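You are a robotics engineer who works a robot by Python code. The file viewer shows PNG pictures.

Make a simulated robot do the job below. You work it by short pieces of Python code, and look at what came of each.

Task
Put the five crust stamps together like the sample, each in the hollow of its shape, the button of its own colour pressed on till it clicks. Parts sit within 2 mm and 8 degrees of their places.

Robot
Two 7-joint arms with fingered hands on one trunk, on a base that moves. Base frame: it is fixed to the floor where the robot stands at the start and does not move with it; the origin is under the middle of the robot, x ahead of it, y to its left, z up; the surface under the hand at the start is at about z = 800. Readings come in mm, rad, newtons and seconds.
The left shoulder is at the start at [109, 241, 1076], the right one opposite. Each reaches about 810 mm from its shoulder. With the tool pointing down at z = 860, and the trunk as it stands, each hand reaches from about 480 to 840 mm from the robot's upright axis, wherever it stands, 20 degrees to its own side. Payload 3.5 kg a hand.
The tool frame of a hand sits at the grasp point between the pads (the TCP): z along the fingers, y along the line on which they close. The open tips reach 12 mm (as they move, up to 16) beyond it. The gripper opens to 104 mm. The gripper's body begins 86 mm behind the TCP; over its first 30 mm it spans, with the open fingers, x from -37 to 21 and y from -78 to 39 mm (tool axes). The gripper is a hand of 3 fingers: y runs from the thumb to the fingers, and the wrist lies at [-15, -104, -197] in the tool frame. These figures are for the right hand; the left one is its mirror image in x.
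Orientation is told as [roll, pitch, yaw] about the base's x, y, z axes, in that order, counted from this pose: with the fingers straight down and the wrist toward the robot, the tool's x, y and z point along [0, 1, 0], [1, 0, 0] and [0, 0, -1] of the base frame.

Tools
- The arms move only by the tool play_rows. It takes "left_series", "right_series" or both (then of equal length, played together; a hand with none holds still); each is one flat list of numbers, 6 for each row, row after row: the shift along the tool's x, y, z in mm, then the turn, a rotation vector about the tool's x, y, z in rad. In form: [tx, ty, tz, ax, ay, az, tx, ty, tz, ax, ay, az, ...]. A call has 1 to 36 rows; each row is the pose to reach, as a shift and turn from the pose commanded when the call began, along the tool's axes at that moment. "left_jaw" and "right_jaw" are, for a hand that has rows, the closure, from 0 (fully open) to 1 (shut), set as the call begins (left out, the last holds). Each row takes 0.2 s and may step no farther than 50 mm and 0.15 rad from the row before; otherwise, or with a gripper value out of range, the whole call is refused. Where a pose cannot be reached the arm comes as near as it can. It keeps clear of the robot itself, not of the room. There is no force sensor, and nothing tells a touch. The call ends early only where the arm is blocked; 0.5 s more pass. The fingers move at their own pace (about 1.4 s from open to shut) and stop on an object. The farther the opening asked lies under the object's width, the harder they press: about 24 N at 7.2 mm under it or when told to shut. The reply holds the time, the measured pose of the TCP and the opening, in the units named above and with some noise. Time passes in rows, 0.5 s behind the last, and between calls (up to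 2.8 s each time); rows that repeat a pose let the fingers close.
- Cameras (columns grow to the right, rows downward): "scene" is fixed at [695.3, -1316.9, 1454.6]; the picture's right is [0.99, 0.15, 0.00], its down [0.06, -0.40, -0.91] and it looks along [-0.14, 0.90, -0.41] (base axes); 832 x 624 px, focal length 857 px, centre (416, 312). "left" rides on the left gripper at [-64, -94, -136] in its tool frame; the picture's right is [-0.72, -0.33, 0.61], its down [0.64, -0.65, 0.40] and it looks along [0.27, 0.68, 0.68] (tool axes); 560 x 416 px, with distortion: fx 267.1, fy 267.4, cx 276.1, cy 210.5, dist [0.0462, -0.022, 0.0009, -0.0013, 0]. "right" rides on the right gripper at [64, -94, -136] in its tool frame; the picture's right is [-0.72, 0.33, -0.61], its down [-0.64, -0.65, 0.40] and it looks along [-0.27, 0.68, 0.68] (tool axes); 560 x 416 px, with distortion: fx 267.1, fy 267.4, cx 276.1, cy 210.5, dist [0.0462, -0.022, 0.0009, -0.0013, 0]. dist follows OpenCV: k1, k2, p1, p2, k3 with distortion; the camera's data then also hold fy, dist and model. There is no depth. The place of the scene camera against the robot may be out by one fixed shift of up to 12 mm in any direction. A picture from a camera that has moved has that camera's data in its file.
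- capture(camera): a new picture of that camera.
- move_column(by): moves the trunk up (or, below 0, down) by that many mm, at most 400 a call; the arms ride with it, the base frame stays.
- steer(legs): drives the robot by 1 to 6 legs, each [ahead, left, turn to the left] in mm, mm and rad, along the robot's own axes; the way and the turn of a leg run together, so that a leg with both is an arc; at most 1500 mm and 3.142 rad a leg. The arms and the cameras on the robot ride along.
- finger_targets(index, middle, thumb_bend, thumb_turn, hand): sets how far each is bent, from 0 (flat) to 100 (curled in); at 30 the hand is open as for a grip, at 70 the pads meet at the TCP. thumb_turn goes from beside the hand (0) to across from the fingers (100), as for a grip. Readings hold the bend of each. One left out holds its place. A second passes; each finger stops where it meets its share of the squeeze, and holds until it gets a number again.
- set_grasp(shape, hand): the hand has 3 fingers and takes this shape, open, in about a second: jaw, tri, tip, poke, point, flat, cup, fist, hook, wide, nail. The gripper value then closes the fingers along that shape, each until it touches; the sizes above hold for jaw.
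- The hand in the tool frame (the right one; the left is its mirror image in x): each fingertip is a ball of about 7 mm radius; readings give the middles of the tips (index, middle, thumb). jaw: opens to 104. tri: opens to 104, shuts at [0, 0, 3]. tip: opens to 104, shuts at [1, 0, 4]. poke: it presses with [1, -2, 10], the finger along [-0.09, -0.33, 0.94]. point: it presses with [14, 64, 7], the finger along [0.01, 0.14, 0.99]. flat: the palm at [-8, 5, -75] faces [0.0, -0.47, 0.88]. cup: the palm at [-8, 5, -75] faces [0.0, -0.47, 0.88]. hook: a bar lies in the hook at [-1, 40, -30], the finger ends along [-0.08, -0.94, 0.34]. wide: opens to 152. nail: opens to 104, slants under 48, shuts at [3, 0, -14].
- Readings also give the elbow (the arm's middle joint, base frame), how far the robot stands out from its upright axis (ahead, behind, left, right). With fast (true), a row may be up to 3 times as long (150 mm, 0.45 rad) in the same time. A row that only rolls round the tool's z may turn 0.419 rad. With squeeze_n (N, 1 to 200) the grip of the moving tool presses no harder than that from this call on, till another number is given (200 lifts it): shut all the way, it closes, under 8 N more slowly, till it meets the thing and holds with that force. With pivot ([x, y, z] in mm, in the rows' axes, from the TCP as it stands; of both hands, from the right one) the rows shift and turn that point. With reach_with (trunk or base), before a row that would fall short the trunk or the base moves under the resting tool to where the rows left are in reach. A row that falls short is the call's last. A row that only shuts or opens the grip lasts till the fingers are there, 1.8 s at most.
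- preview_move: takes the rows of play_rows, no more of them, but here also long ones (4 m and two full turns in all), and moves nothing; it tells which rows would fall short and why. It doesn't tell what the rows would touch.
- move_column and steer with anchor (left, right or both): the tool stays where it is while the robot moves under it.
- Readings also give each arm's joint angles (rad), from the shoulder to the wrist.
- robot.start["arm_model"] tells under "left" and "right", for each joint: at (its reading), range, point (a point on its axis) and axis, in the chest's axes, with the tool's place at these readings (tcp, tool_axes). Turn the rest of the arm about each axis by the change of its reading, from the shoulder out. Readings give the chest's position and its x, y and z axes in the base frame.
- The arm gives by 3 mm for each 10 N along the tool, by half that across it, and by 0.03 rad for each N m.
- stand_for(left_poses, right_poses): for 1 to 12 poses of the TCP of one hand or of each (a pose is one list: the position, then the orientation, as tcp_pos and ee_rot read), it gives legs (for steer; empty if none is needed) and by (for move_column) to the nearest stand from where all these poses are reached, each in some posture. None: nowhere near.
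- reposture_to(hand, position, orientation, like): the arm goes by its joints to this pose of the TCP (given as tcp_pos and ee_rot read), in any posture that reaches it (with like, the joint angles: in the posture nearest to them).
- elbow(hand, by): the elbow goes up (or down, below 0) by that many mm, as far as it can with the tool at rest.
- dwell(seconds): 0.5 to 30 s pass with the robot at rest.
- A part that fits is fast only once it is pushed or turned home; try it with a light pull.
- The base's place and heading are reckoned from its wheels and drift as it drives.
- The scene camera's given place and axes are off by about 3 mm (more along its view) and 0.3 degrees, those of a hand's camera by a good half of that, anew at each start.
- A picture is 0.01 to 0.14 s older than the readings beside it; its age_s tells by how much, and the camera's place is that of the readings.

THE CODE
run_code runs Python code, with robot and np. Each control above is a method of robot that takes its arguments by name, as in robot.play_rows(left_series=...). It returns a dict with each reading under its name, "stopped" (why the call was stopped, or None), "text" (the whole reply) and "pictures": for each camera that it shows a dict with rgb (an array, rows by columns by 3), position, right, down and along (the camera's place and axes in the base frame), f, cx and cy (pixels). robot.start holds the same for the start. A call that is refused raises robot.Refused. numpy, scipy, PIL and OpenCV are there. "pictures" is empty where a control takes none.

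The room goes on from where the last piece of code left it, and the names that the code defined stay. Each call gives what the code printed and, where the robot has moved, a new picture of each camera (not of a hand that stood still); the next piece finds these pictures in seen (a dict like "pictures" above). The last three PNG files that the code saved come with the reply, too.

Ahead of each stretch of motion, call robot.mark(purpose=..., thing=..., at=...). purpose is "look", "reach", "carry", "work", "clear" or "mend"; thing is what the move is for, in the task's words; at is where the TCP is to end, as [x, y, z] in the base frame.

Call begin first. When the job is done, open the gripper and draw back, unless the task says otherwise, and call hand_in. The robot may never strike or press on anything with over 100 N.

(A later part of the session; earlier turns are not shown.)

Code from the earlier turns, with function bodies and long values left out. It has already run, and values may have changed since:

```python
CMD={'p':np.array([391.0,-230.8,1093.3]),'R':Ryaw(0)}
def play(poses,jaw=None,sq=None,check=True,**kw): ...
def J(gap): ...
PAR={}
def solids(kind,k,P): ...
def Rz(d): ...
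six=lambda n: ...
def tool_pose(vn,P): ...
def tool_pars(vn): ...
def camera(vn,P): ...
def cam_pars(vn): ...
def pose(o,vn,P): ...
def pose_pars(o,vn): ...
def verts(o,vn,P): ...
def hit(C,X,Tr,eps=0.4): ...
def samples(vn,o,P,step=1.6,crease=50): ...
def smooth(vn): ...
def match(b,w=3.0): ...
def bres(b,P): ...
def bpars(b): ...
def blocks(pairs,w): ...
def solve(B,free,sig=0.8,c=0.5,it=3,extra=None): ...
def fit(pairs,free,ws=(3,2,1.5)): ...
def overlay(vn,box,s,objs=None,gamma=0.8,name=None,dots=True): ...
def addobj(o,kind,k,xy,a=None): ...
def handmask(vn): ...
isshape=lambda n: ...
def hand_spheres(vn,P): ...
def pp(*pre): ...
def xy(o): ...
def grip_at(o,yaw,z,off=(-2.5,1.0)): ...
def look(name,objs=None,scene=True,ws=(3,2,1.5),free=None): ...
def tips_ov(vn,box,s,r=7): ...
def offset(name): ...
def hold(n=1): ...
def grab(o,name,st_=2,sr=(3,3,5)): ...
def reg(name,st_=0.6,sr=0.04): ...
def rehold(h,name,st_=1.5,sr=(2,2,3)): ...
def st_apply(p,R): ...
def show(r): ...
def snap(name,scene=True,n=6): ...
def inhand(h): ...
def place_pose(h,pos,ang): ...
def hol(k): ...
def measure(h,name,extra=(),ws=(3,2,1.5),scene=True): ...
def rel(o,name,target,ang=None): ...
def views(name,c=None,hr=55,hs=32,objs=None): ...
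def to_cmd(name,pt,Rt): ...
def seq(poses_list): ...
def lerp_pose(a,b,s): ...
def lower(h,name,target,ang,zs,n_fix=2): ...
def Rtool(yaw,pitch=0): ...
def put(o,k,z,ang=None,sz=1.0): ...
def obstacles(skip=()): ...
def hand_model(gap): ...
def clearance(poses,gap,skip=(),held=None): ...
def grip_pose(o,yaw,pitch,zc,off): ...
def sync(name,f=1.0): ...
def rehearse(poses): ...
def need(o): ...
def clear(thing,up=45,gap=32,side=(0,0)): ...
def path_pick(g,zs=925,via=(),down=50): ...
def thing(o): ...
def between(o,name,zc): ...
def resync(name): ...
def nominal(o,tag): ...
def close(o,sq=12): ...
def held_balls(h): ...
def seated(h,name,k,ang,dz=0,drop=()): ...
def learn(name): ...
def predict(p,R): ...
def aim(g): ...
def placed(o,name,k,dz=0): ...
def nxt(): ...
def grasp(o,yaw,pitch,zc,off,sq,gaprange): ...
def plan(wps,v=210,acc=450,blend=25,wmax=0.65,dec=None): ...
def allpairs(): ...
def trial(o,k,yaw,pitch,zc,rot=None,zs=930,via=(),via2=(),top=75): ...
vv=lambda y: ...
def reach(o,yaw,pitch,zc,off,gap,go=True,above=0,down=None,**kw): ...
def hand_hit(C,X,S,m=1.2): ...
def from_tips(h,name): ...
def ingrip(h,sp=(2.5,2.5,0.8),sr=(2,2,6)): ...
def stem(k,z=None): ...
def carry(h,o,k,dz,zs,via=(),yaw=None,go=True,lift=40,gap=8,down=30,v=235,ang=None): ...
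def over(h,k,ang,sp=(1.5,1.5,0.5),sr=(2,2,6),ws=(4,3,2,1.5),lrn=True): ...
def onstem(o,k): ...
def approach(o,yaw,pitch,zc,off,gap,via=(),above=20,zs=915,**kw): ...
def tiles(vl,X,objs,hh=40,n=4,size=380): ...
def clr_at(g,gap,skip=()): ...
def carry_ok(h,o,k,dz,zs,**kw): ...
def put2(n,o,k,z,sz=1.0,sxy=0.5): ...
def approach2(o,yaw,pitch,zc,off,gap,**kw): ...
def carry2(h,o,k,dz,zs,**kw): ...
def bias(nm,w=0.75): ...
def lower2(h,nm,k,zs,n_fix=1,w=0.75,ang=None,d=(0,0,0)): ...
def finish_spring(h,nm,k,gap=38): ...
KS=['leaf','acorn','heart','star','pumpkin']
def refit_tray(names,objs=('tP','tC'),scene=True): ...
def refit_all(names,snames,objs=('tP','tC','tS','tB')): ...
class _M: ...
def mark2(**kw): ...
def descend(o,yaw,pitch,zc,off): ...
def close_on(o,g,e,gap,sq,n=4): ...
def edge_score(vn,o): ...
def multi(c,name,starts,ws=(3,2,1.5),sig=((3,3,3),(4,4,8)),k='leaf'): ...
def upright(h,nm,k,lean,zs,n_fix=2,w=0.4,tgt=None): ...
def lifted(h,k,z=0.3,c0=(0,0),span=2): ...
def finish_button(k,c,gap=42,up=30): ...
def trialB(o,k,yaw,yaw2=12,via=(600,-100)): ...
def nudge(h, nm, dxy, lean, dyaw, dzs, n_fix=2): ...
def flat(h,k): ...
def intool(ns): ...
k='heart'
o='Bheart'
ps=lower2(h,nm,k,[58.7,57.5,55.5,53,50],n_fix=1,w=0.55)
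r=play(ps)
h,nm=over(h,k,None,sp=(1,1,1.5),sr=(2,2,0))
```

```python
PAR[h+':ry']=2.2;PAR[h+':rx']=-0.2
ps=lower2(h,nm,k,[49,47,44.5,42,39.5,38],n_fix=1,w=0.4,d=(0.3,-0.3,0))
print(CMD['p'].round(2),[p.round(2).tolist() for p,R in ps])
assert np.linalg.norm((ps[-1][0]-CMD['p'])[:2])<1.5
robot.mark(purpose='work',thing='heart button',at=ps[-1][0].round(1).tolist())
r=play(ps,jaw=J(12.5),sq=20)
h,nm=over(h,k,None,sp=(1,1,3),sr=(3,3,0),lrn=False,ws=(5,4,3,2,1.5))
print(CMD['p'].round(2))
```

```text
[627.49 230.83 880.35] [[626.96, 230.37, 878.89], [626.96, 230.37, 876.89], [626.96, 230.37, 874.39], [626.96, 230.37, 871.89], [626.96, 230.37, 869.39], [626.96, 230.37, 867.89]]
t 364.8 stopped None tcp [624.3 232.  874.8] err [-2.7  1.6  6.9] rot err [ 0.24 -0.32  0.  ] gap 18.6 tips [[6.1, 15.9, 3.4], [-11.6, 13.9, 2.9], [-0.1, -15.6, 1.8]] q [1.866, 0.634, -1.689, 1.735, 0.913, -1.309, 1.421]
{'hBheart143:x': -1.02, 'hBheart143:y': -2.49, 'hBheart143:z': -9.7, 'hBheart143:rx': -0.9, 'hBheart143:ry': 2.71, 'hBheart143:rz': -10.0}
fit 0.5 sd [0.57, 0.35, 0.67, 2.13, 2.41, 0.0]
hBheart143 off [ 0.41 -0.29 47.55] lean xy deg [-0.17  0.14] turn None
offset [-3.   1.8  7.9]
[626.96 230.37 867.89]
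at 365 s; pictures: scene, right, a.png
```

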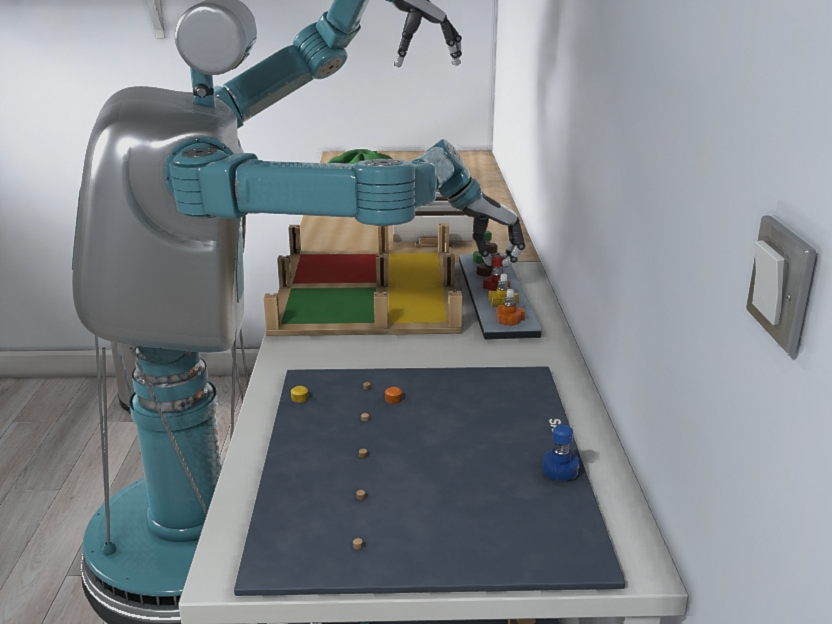

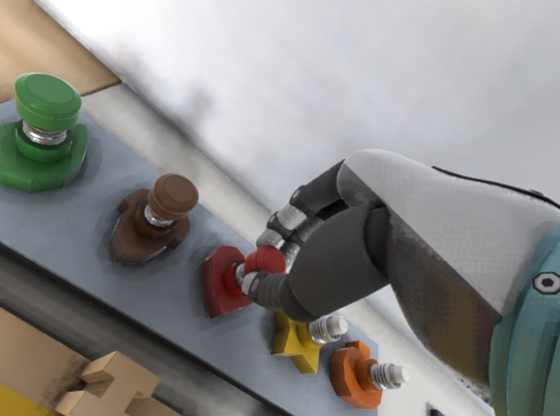

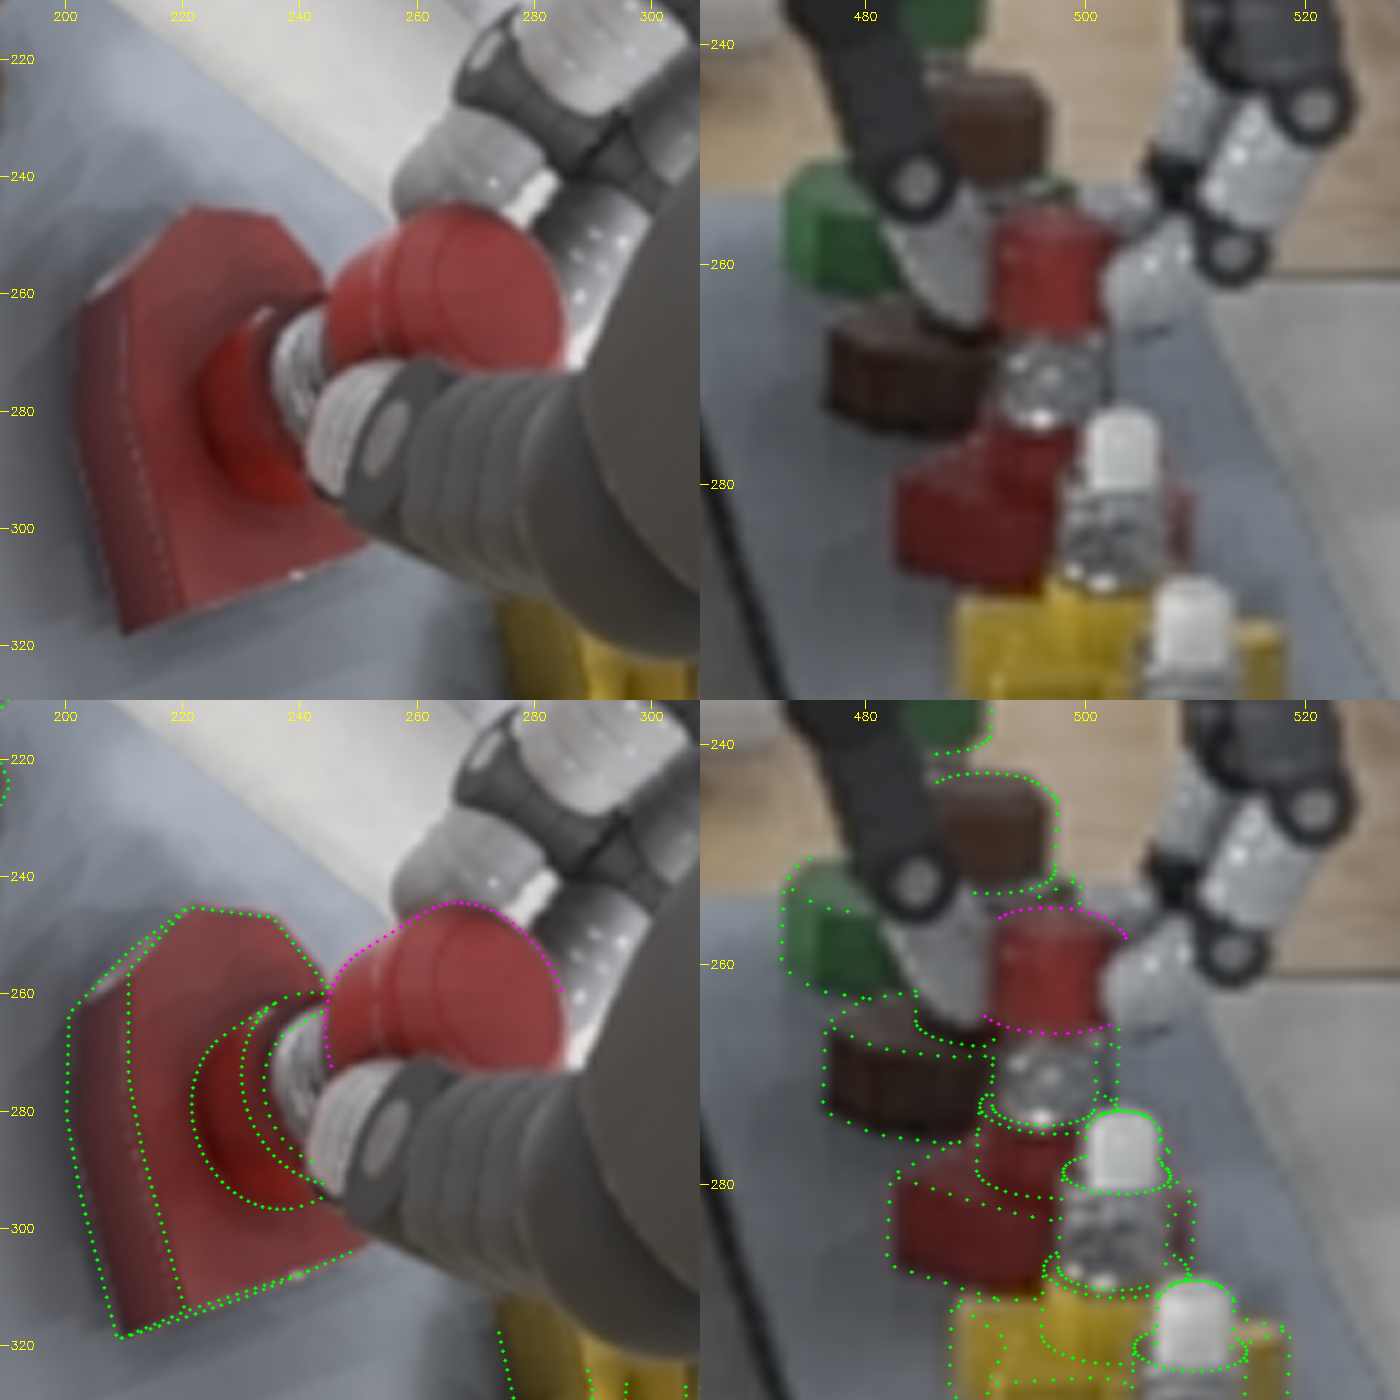

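```python
h,nm,c=flat(h,k)
from matplotlib.path import Path as _P
```

```text
-0.44 0.47 [0.32 0.25] [ 0.75 -0.08  0.01  0.07 -0.    0.35]
-0.439 0.48 [0.32 0.25] [ 0.75 -0.09  0.01  0.07 -0.01  0.35]
-0.438 0.49 [0.31 0.25] [ 0.74 -0.05 -0.01  0.08  0.    0.47]
-0.437 0.5 [0.31 0.25] [ 0.75 -0.04 -0.01  0.09 -0.    0.52]
-0.437 0.48 [0.31 0.25] [ 0.73 -0.05  0.    0.07  0.01  0.45]
-0.437 0.5 [0.31 0.25] [ 0.74 -0.04  0.    0.07  0.01  0.5 ]
hBheart144 off [ 0.68  0.84 47.51] lean xy deg [-0.04  0.75] turn None
uCheart144 off [ 1.17  1.4  -0.12] lean xy deg [ 0.74 -0.14] turn 1.4
axis lean [-0.6  -0.68] offset [-3.   1.9  7.9]
Traceback (most recent call last):
  File "code207", line 2, in <module>
    from matplotlib.path import Path as _P
ModuleNotFoundError: No module named 'matplotlib'
at 365 s; pictures: a.png
```

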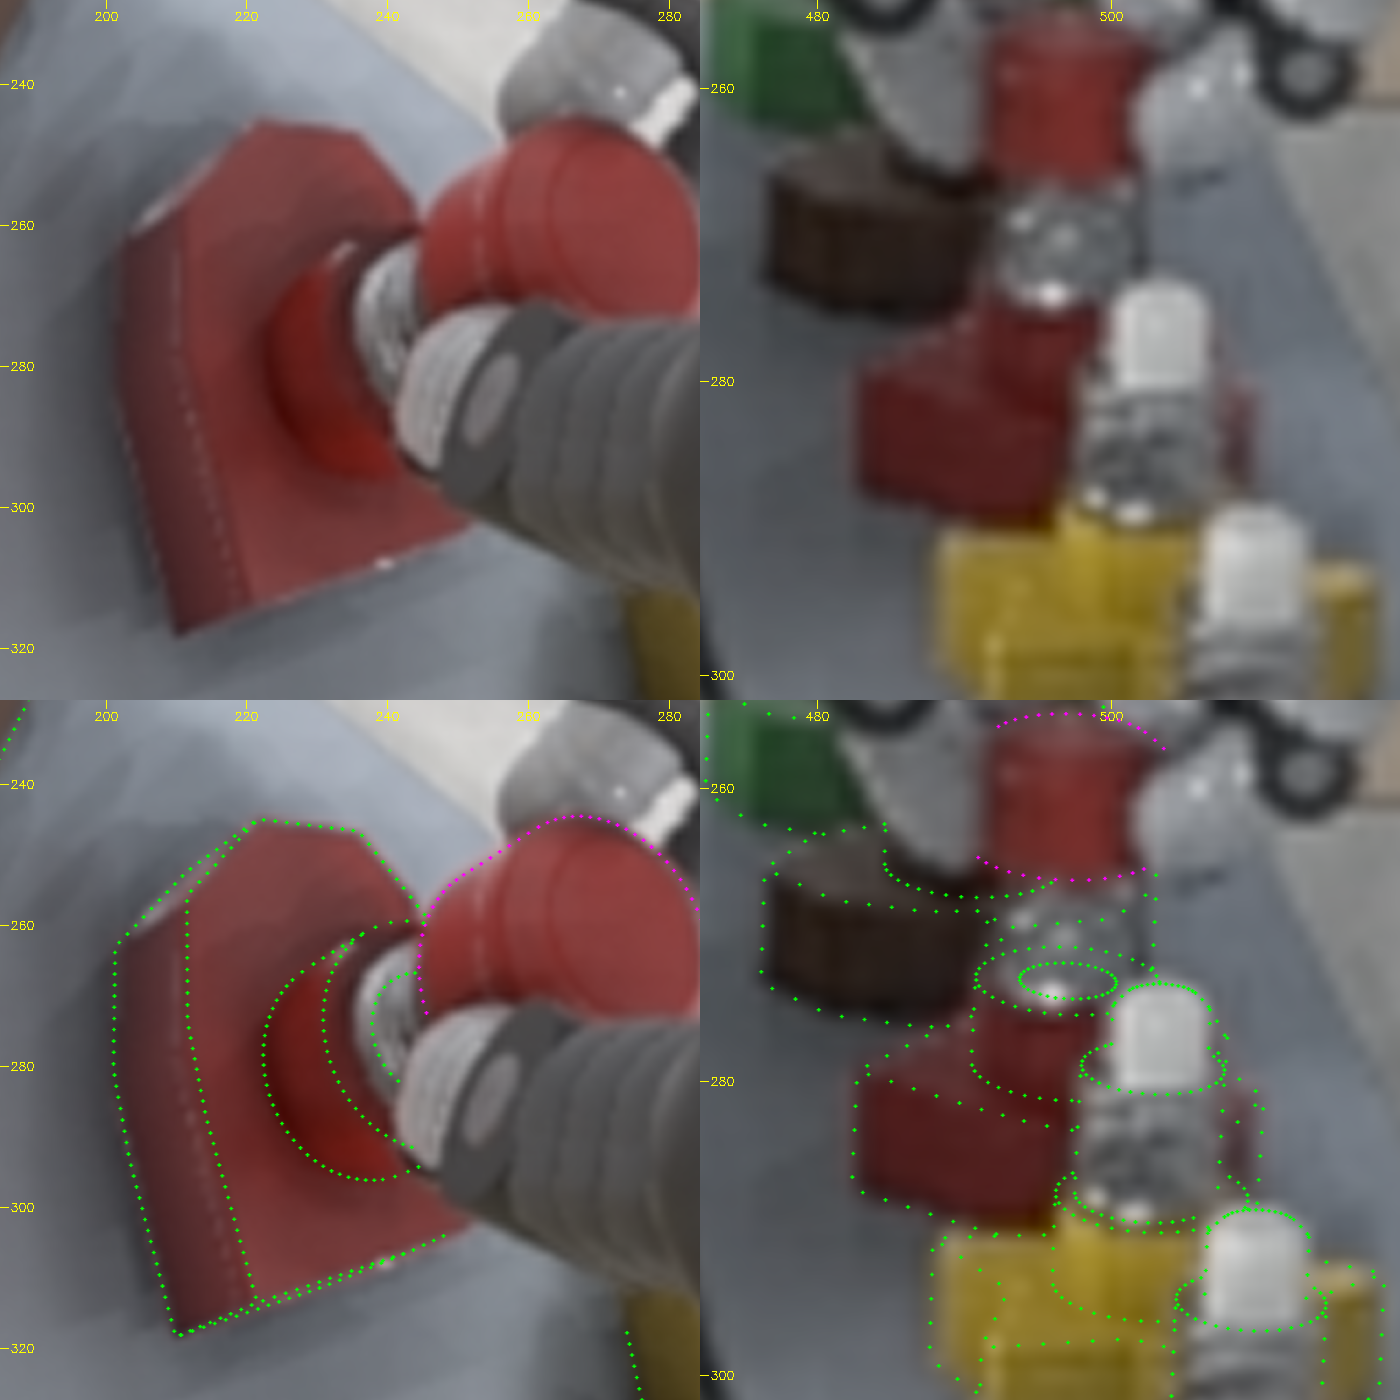

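```python
import cv2
def outline(k): return solids('H',k,PAR)[0][0][:,:2]
def off2(Pn,d):
    n=len(Pn);E=np.roll(Pn,-1,0)-Pn;N=np.c_[E[:,1],-E[:,0]];N/=np.linalg.norm(N,axis=1)[:,None]
    Np=np.roll(N,1,0);return Pn+d*(N+Np)/(1+(N*Np).sum(1))[:,None]
def margin(A,B):
    Bc=B.astype(np.float32).reshape(-1,1,2);Ac=A.astype(np.float32).reshape(-1,1,2)
    return min(min(cv2.pointPolygonTest(Bc,(float(p[0]),float(p[1])),True) for p in A),min(-cv2.pointPolygonTest(Ac,(float(p[0]),float(p[1])),True) for p in B))
def rplay(k,cl,b):
    A=off2(outline(k),-0.74);B=off2(A,cl);best=0,None
    for t in [(0,0)]+[(r*np.cos(a),r*np.sin(a)) for r in ([b/2,b] if b else []) for a in np.arange(0,6.28,0.39)]:
        lo,hi=0,15
        for _ in range(10):
            m=(lo+hi)/2
            if margin(A@Rz(m)[:2,:2].T+t,B)>=0: lo=m
            else: hi=m
        if lo>best[0]: best=lo,np.round(t,2)
    return best
print(Rz(90).round(2))
for cl,b in ((0.74,0),(1.0,0),(1.0,0.5),(1.2,0.5),(1.2,1.0),(1.0,1.0),(1.5,0.5)):
    print(cl,b,[(k_,round(rplay(k_,cl,b)[0],1)) for k_ in KS])
```

```text
[[ 0. -1.  0.]
 [ 1.  0.  0.]
 [ 0.  0.  1.]]
0.74 0 [('leaf', 2.5), ('acorn', 2.2), ('heart', 2.5), ('star', 2.2), ('pumpkin', 1.8)]
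1.0 0 [('leaf', 3.4), ('acorn', 3.0), ('heart', 3.4), ('star', 3.0), ('pumpkin', 2.5)]
1.0 0.5 [('leaf', 4.2), ('acorn', 4.4), ('heart', 3.4), ('star', 3.0), ('pumpkin', 3.8)]
1.2 0.5 [('leaf', 5.3), ('acorn', 5.0), ('heart', 4.0), ('star', 3.7), ('pumpkin', 4.3)]
1.2 1.0 [('leaf', 5.3), ('acorn', 5.0), ('heart', 4.0), ('star', 3.7), ('pumpkin', 4.3)]
1.0 1.0 [('leaf', 4.2), ('acorn', 4.4), ('heart', 3.4), ('star', 3.0), ('pumpkin', 3.8)]
1.5 0.5 [('leaf', 6.4), ('acorn', 5.9), ('heart', 5.2), ('star', 4.6), ('pumpkin', 5.1)]
at 365 s; pictures: none, as the robot has not moved
```

```python
for k_ in KS: rel('tP'+k_,nm,hol(k_),PAR['tray:a'])
ps=nudge(h,nm,(-0.6,0.9),(-0.4,-1.6),-5.0,[3.5,6.4,8.2,10.8,13.2,14.5,14.7,14.7],n_fix=[0,0,0,0,0.1,0.45,0.8,1])
print(CMD['p'].round(2),[p.round(2).tolist() for p,R in ps])
robot.mark(purpose='work',thing='heart button',at=ps[-1][0].round(1).tolist())
r=play(ps,jaw=J(16),sq=8)
h,nm,c=flat(h,k)
intool(['144',nm])
```

```text
tPleaf off [-0.36  0.34 -4.05] lean xy deg [0.01 0.01] turn -1.46
tPacorn off [ 0.25 -0.17 -4.07] lean xy deg [0.31 0.12] turn -0.9
tPheart off [-0.    1.17 -4.14] lean xy deg [0.14 0.04] turn 0.04
tPstar off [ 0.98 -0.11 -3.87] lean xy deg [-0.11  0.07] turn -0.58
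tPpumpkin off [ 0.4   0.27 -3.88] lean xy deg [0.03 0.07] turn -0.12
[626.96 230.37 867.89] [[626.96, 230.37, 871.39], [626.96, 230.37, 874.29], [626.96, 230.37, 876.09], [626.96, 230.37, 878.69], [626.93, 230.49, 881.09], [626.83, 230.9, 882.36], [626.73, 231.31, 882.53], [626.67, 231.54, 882.52]]
t 366.8 stopped None tcp [622.6 230.  882.5] err [-4.  -1.5 -0. ] rot err [ 0.28 -0.08  0.02] gap 20.0 tips [[6.2, 17.2, 3.8], [-11.6, 15.7, 4.5], [-0.9, -16.6, 3.1]] q [1.885, 0.59, -1.677, 1.707, 0.942, -1.41, 1.466]
-0.372 0.46 [0.25 0.25] [-1.13 -2.92  0.08  0.01 -0.07 -3.26]
-0.372 0.47 [0.25 0.25] [-1.13 -2.92  0.08  0.02 -0.07 -3.26]
-0.371 0.49 [0.24 0.25] [-1.15 -2.91  0.08  0.02 -0.07 -3.31]
-0.371 0.47 [0.24 0.25] [-1.12 -2.91  0.08  0.02 -0.07 -3.2 ]
-0.25 0.68 [0.13 0.24] [-2.23 -0.99 -0.06 -0.07 -0.09 -0.03]
-0.239 0.7 [0.13 0.22] [-2.24 -1.06 -0.06 -0.15 -0.19 -6.56]
hBheart145 off [-0.37 -0.56 55.04] lean xy deg [1.21 2.23] turn None
uCheart145 off [-0.71 -1.43 -0.05] lean xy deg [ 0.67 -0.09] turn -2.2
axis lean [0.35 0.91] offset [-3.4 -0.5  1.8]
144 tool rpy [ 0.73 -2.84 11.99] cmd [ 0.44 -2.33 11.98] button in tool [-2.65 -0.91  9.79] foot in tool [-2.81 -2.76 59.75] cutter yaw in tool 88.15
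145 tool rpy [-0.85 -1.87  7.06] cmd [-1.04 -1.6   7.03] button in tool [-2.48 -0.89 10.88] foot in tool [-2.48 -2.92 60.84] cutter yaw in tool 86.74
at 367 s; pictures: scene, right, a.png
```

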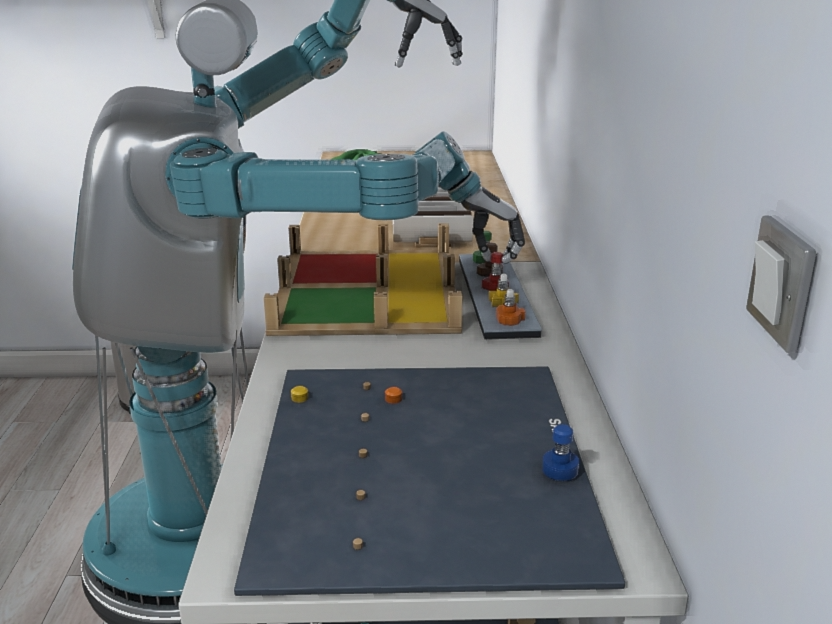

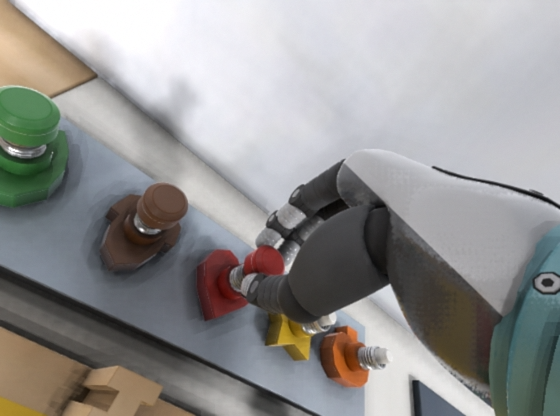

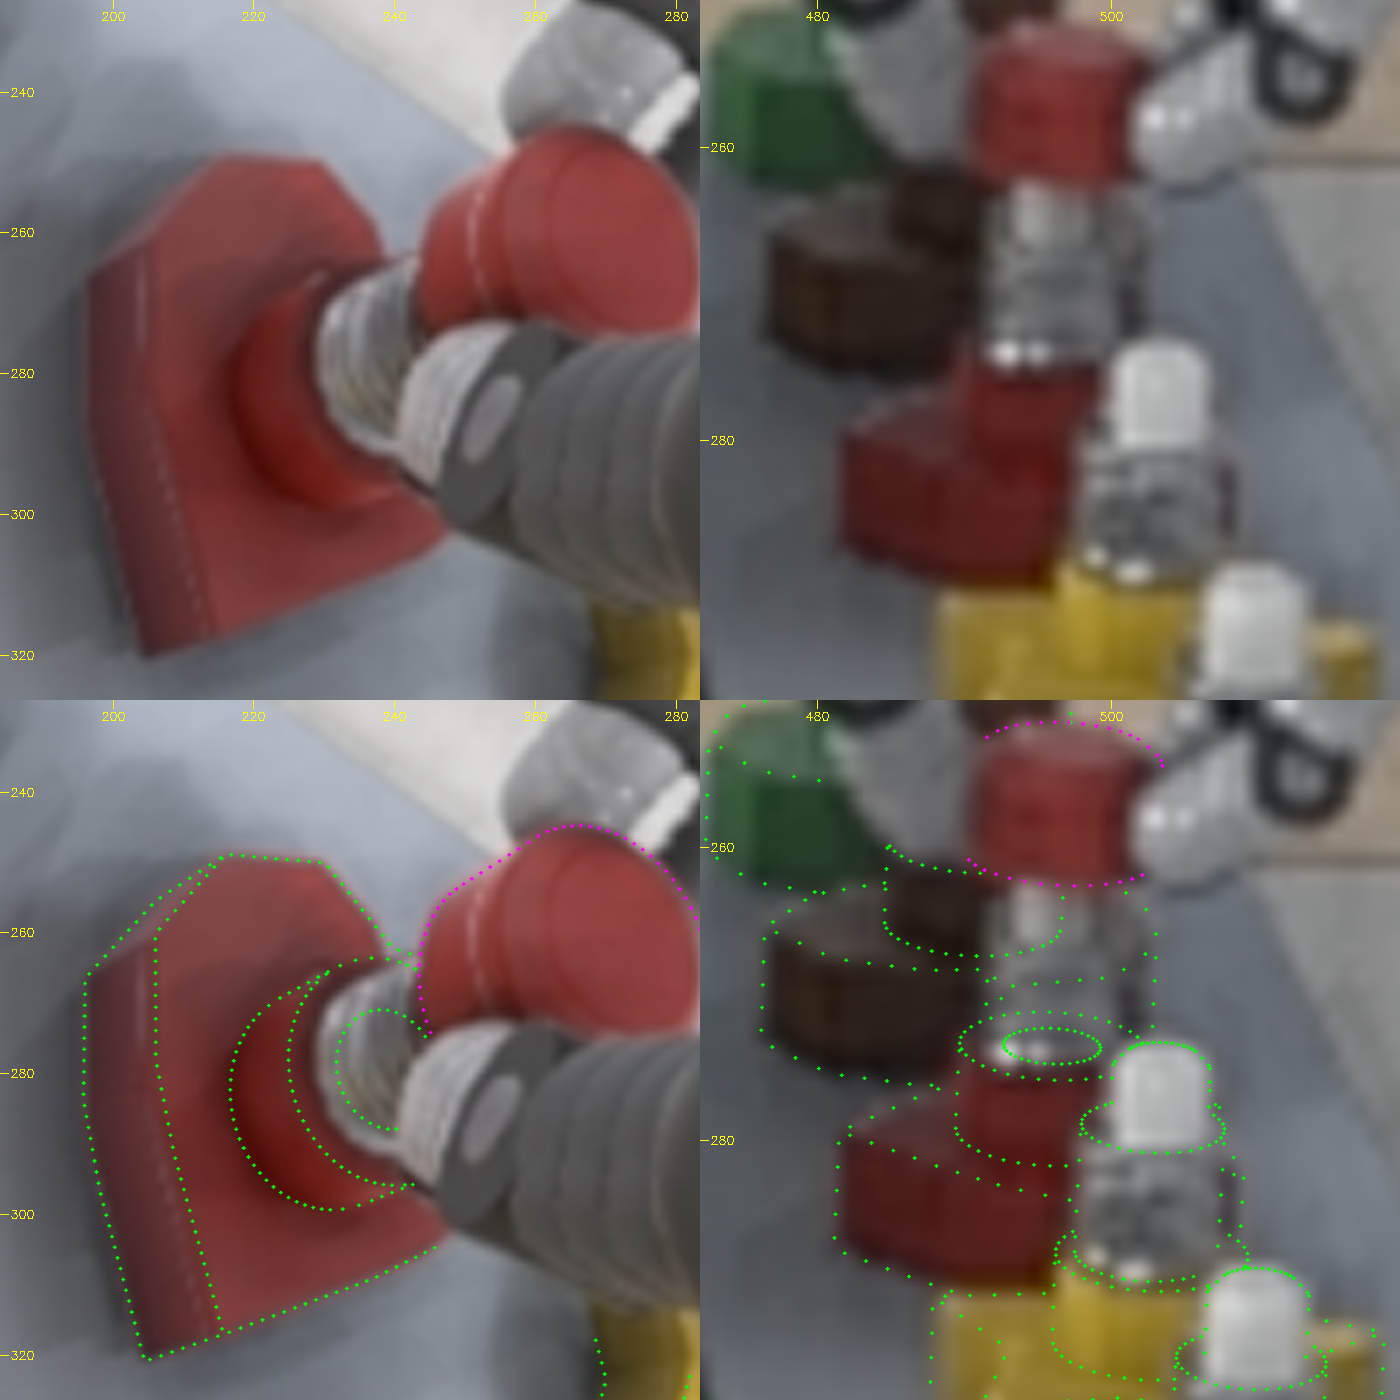

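```python
ps=nudge(h,nm,(0.3,0.3),(0.5,1.15),4.9,[-0.6,-1.5,-2.4,-3.0],n_fix=[0.3,0.7,0.95,1])
print(CMD['p'].round(2),[p.round(2).tolist() for p,R in ps])
robot.mark(purpose='work',thing='heart button',at=ps[-1][0].round(1).tolist())
r=play(ps)
h,nm,c=flat(h,k)
intool(['144','145',nm])
```

```text
[626.67 231.54 882.52] [[626.67, 231.57, 881.93], [626.67, 231.6, 881.06], [626.67, 231.62, 880.17], [626.67, 231.62, 879.57]]
t 368.1 stopped None tcp [623.7 231.3 878.4] err [-3.  -0.3 -1.2] rot err [0.14 0.16 0.03] gap 19.1 tips [[6.4, 15.7, 3.7], [-11.6, 15.7, 4.5], [-0.9, -16.6, 3.1]] q [1.871, 0.632, -1.67, 1.733, 0.93, -1.333, 1.4]
-0.383 0.38 [0.26 0.24] [-0.65 -2.35  0.02 -0.09 -0.04 -2.32]
-0.383 0.37 [0.26 0.24] [-0.67 -2.35  0.03 -0.1  -0.04 -2.38]
-0.383 0.36 [0.26 0.24] [-0.65 -2.35  0.03 -0.1  -0.04 -2.36]
-0.383 0.36 [0.26 0.24] [-0.66 -2.34  0.03 -0.09 -0.04 -2.32]
-0.382 0.37 [0.26 0.24] [-0.67 -2.34  0.03 -0.1  -0.03 -2.35]
-0.381 0.37 [0.26 0.24] [-0.68 -2.33  0.04 -0.1  -0.03 -2.34]
hBheart146 off [ 0.19 -0.21 51.5 ] lean xy deg [1.7  1.31] turn None
uCheart146 off [-0.23 -0.86 -0.1 ] lean xy deg [0.71 0.02] turn -1.26
axis lean [0.47 0.73] offset [-3.1 -0.4  1.3]
144 tool rpy [ 0.73 -2.84 11.99] cmd [ 0.44 -2.33 11.98] button in tool [-2.65 -0.91  9.79] foot in tool [-2.81 -2.76 59.75] cutter yaw in tool 88.15
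145 tool rpy [-0.85 -1.87  7.06] cmd [-1.04 -1.6   7.03] button in tool [-2.48 -0.89 10.88] foot in tool [-2.48 -2.92 60.84] cutter yaw in tool 86.74
146 tool rpy [ 0.11 -2.15 11.94] cmd [ 0.04 -2.24 11.9 ] button in tool [-2.48 -0.93 10.91] foot in tool [-3.11 -3.34 60.85] cutter yaw in tool 90.73
at 368 s; pictures: scene, right, a.png
```

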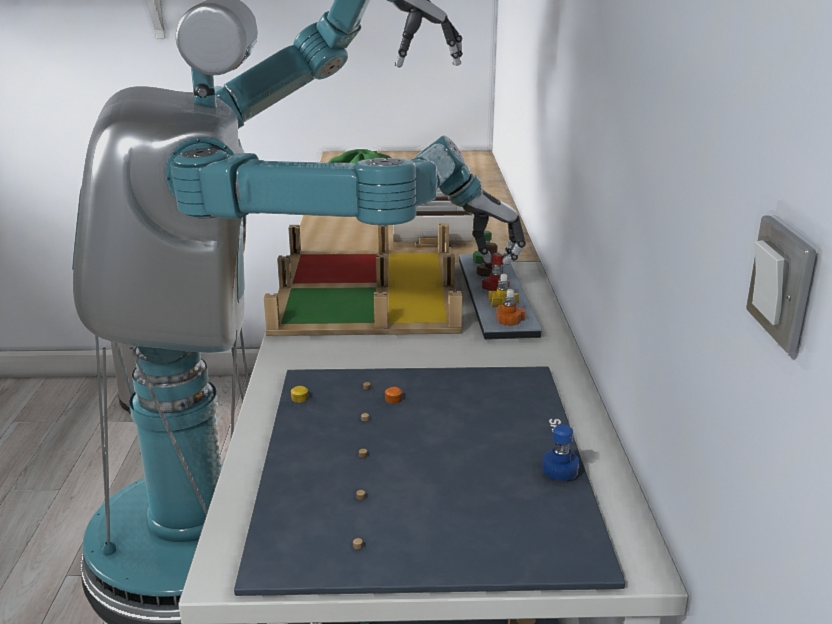

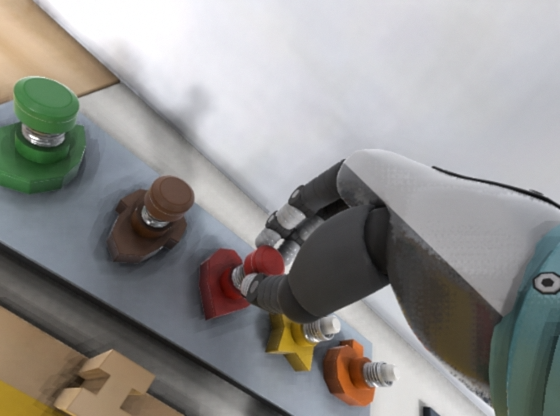

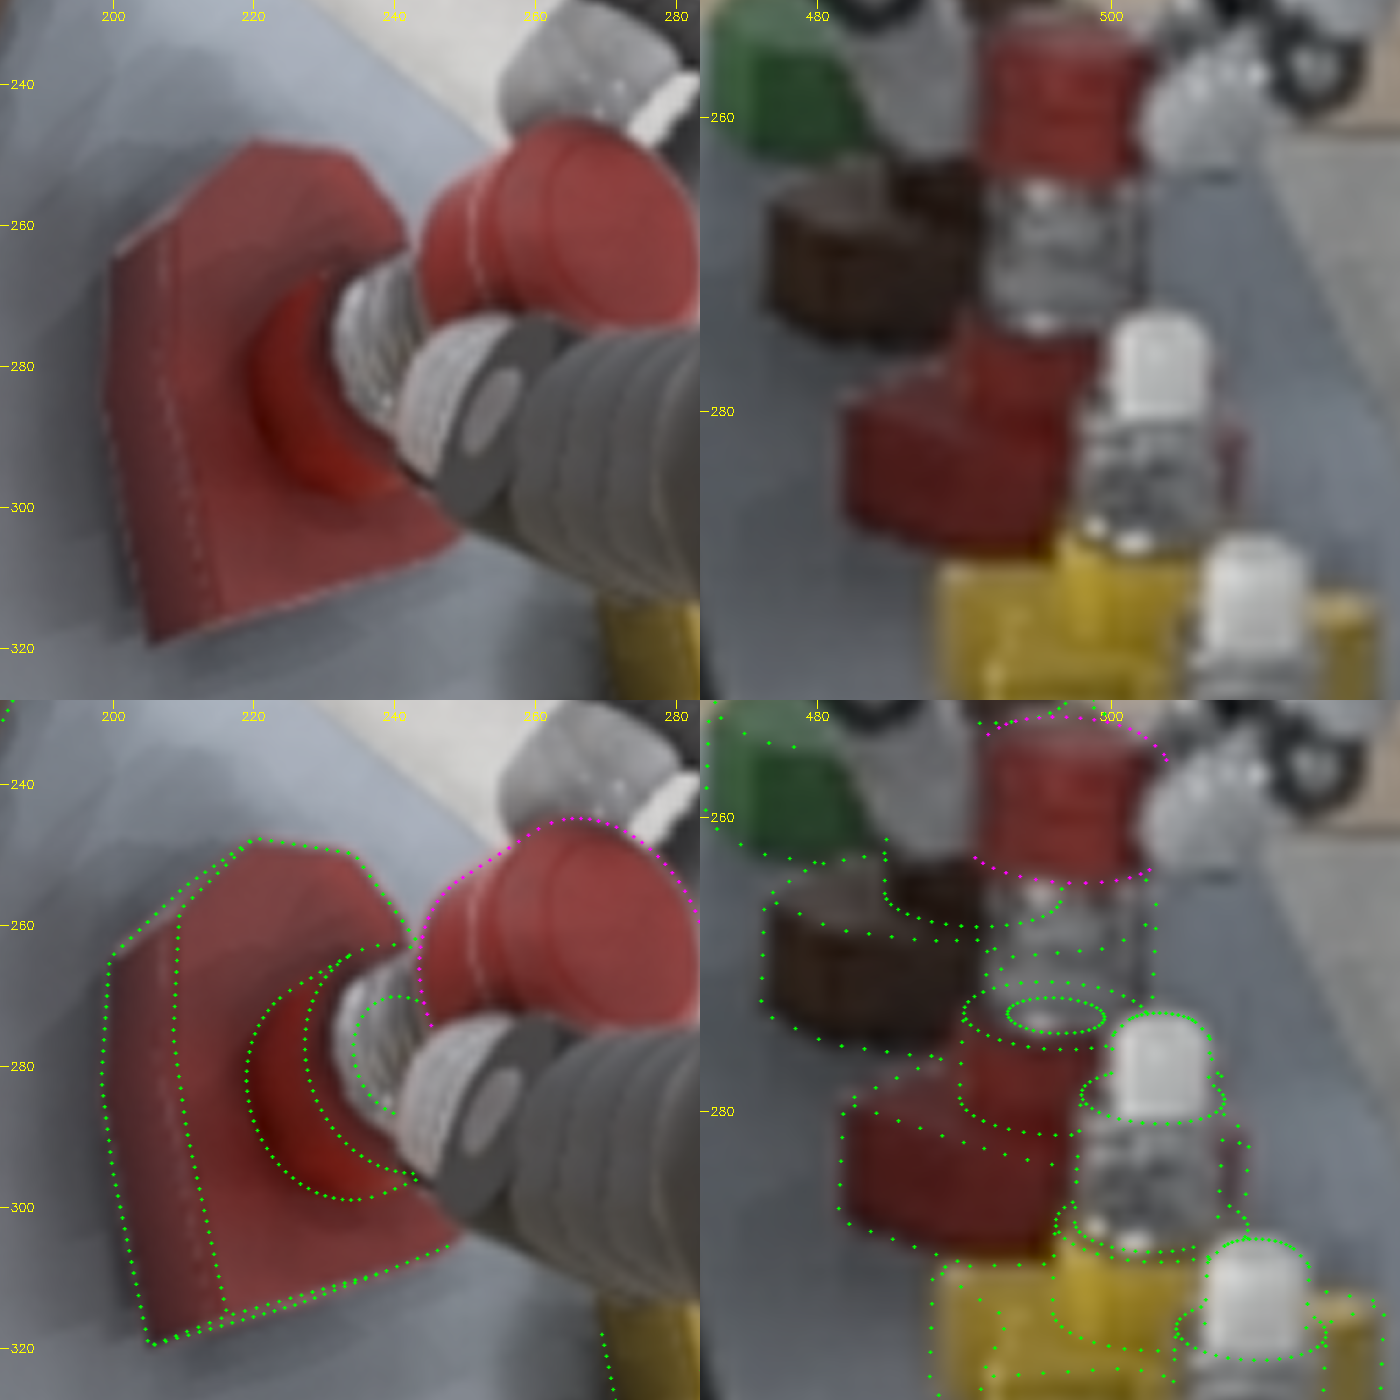

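```python
ps=nudge(h,nm,(0.1,0.5),(0.15,0.35),0.2,[0.3,0.1,-0.8,-1.9,-3.1,-4.3,-5.0],n_fix=[0.8,1,1,1,1,1,1])
print(CMD['p'].round(2),[p.round(2).tolist() for p,R in ps])
robot.mark(purpose='work',thing='heart button',at=ps[-1][0].round(1).tolist())
r=play(ps)
h,nm,c=flat(h,k)
```

```text
[626.67 231.62 879.57] [[626.72, 231.97, 879.88], [626.73, 232.05, 879.69], [626.73, 232.05, 878.79], [626.73, 232.05, 877.69], [626.73, 232.05, 876.49], [626.73, 232.05, 875.29], [626.73, 232.05, 874.59]]
t 369.9 stopped None tcp [623.8 231.9 875.5] err [-3.  -0.1  0.9] rot err [ 0.19  0.04 -0.21] gap 19.1 tips [[6.4, 15.7, 3.7], [-11.6, 15.7, 4.5], [-0.4, -16.7, 3.0]] q [1.861, 0.628, -1.686, 1.731, 0.913, -1.316, 1.419]
-0.408 0.53 [0.29 0.24] [-0.32 -0.85 -0.02 -0.03  0.05 -2.39]
-0.407 0.48 [0.29 0.24] [-0.23 -0.9  -0.04 -0.03  0.07 -2.33]
-0.406 0.49 [0.29 0.24] [-0.24 -0.89 -0.04 -0.02  0.05 -2.31]
-0.406 0.49 [0.29 0.24] [-0.23 -0.88 -0.05 -0.02  0.06 -2.27]
-0.405 0.46 [0.29 0.24] [-0.25 -0.89 -0.03 -0.03  0.02 -2.33]
-0.405 0.48 [0.29 0.24] [-0.26 -0.89 -0.03 -0.02  0.05 -2.34]
hBheart147 off [-0.46  0.78 48.13] lean xy deg [1.46 1.4 ] turn None
uCheart147 off [ 0.11  0.64 -0.15] lean xy deg [ 0.79 -0.04] turn -1.33
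axis lean [-0.67  0.17] offset [-3.9  0.4  2.1]
at 370 s; pictures: scene, right, a.png
```

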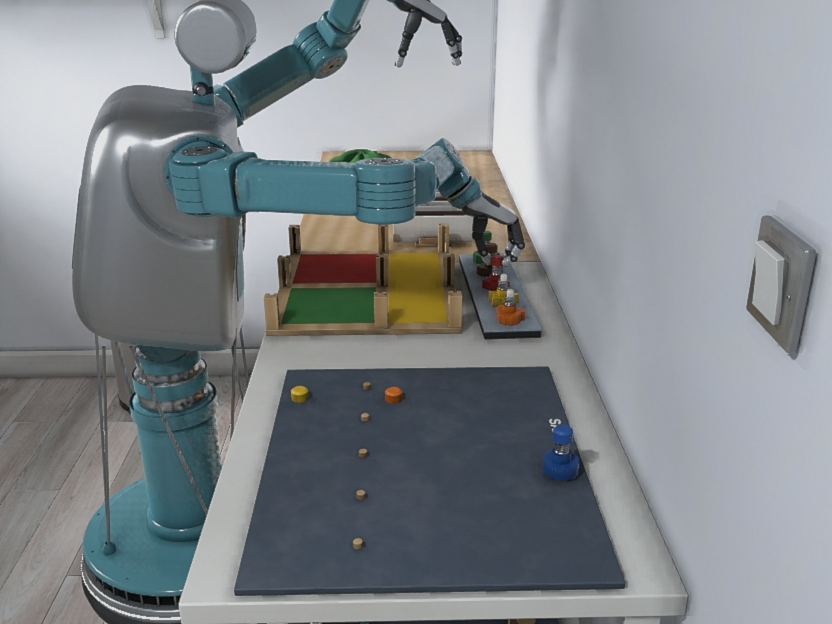

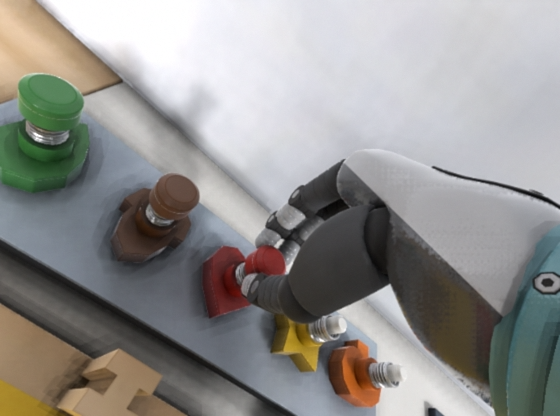

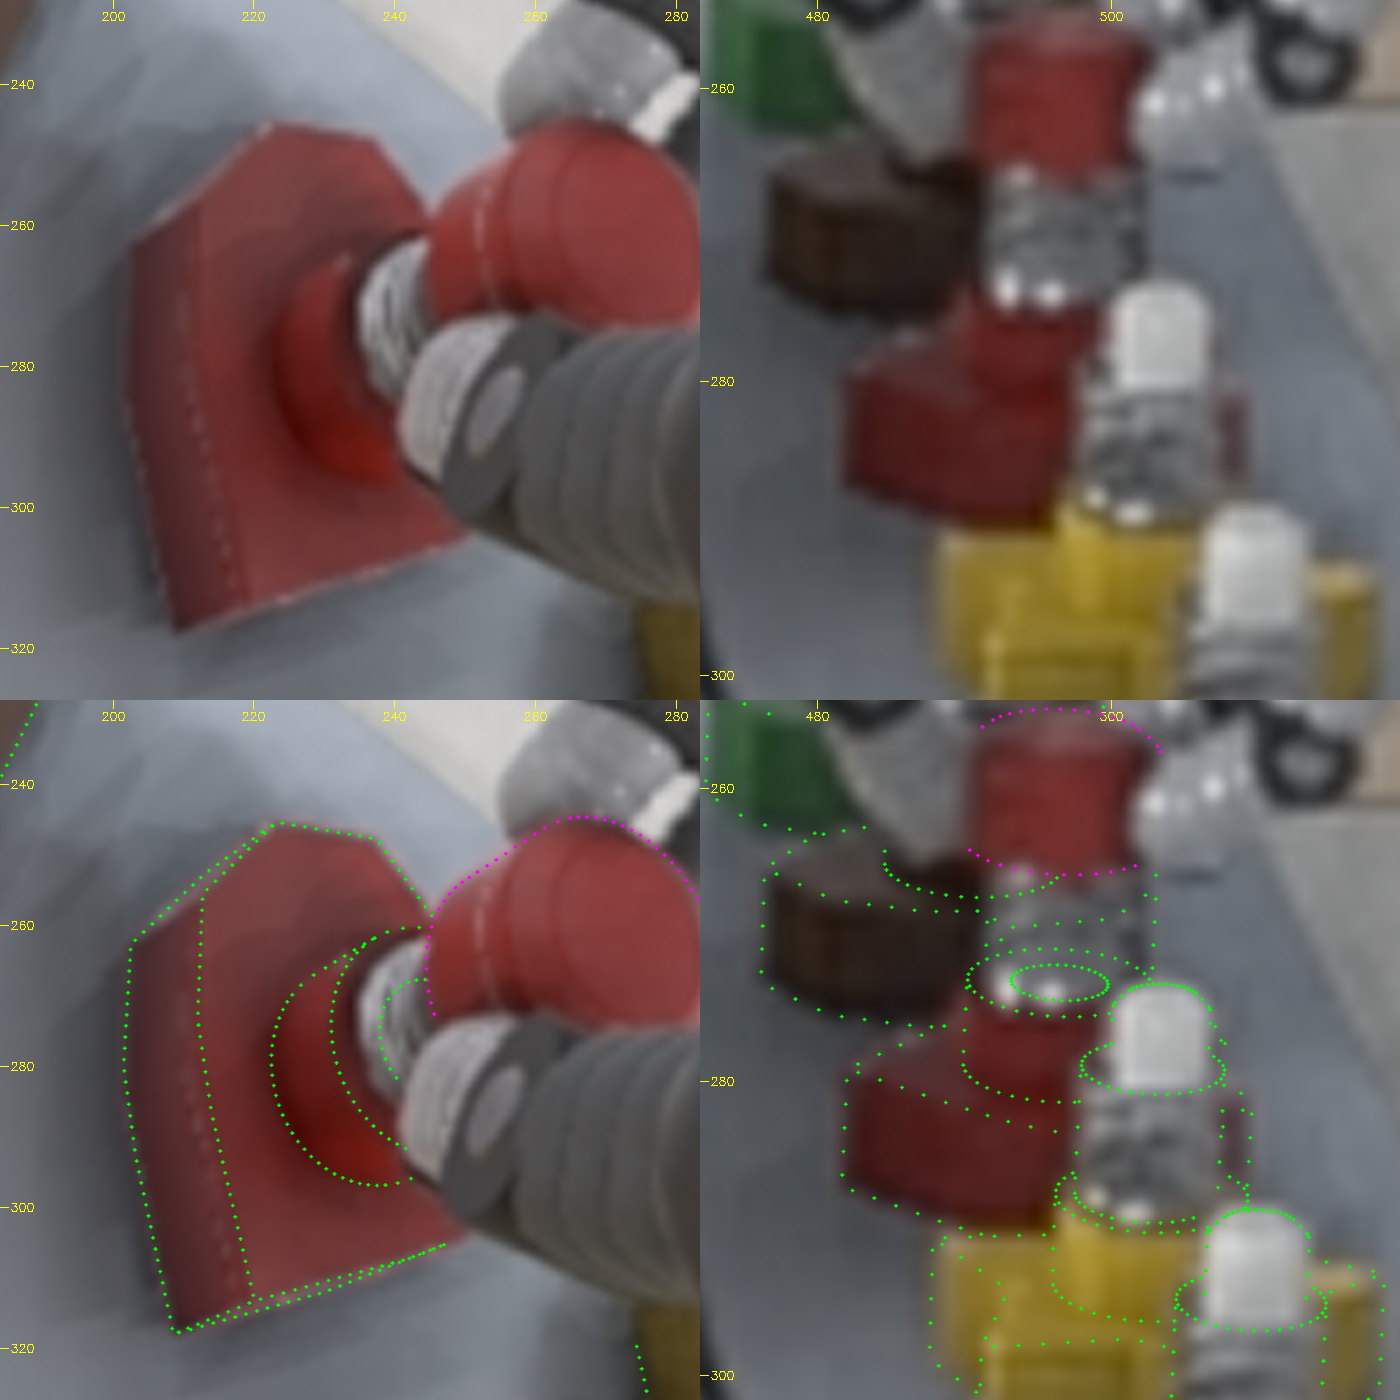

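```python
finish_button(k,c)
k2,o2='pumpkin','Bpumpkin'
for y in (15,22,30): print('pumpkin',y,trialB(o2,k2,y,via=None),trialB(o2,k2,y))
for y in (35,45,55): print('star',y,trialB('Bstar','star',y,via=None),trialB('Bstar','star',y))
```

```text
t 372.4 stopped None tcp [624.5 232.1 903.7] err [-2.3  0.1 -0.9] rot err [ 0.03  0.01 -0.16] gap 41.0 tips [[6.5, 27.5, 4.3], [-11.0, 27.9, 3.8], [-0.6, -28.1, 2.5]] q [1.902, 0.628, -1.649, 1.728, 0.967, -1.358, 1.377]
fit 0.43 tool [623.4 233.2 905.1] minus cmd [-3.4  1.2  0.5] rpy [ 0.35 -2.56 12.05]
{'v148:x': -0.38, 'v148:y': -0.23, 'v148:z': 0.44, 'v148:rx': 0.05, 'v148:ry': 0.02, 'v148:rz': -0.01}
0.43
tCheart off [ 0.08  0.82 -0.03] lean xy deg [0.8  0.03] turn -1.28
tSheart off [ 0.25  0.82 29.13] lean xy deg [0.05 0.14] turn -12.48
tBheart off [-0.1   0.35 46.67] lean xy deg [-0.06 -0.07] turn -12.48
offset [-3.4  1.2  0.5] predicted [-3.   0.4  1.5]
pumpkin 15 ok ok
pumpkin 22 ok ok
pumpkin 30 ok ok
star 35  row 2, 3, 4, 5 (row 2: joint 4 at its end (1 is at the shoulder); short by 275.0 mm and 0.192 rad; an ok
star 45  row 2, 3, 4 (row 2: joint 4 at its end (1 is at the shoulder); short by 254.0 mm and 0.279 rad; anoth ok
star 55 ok ok
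at 372 s; pictures: scene, right, a.png
```

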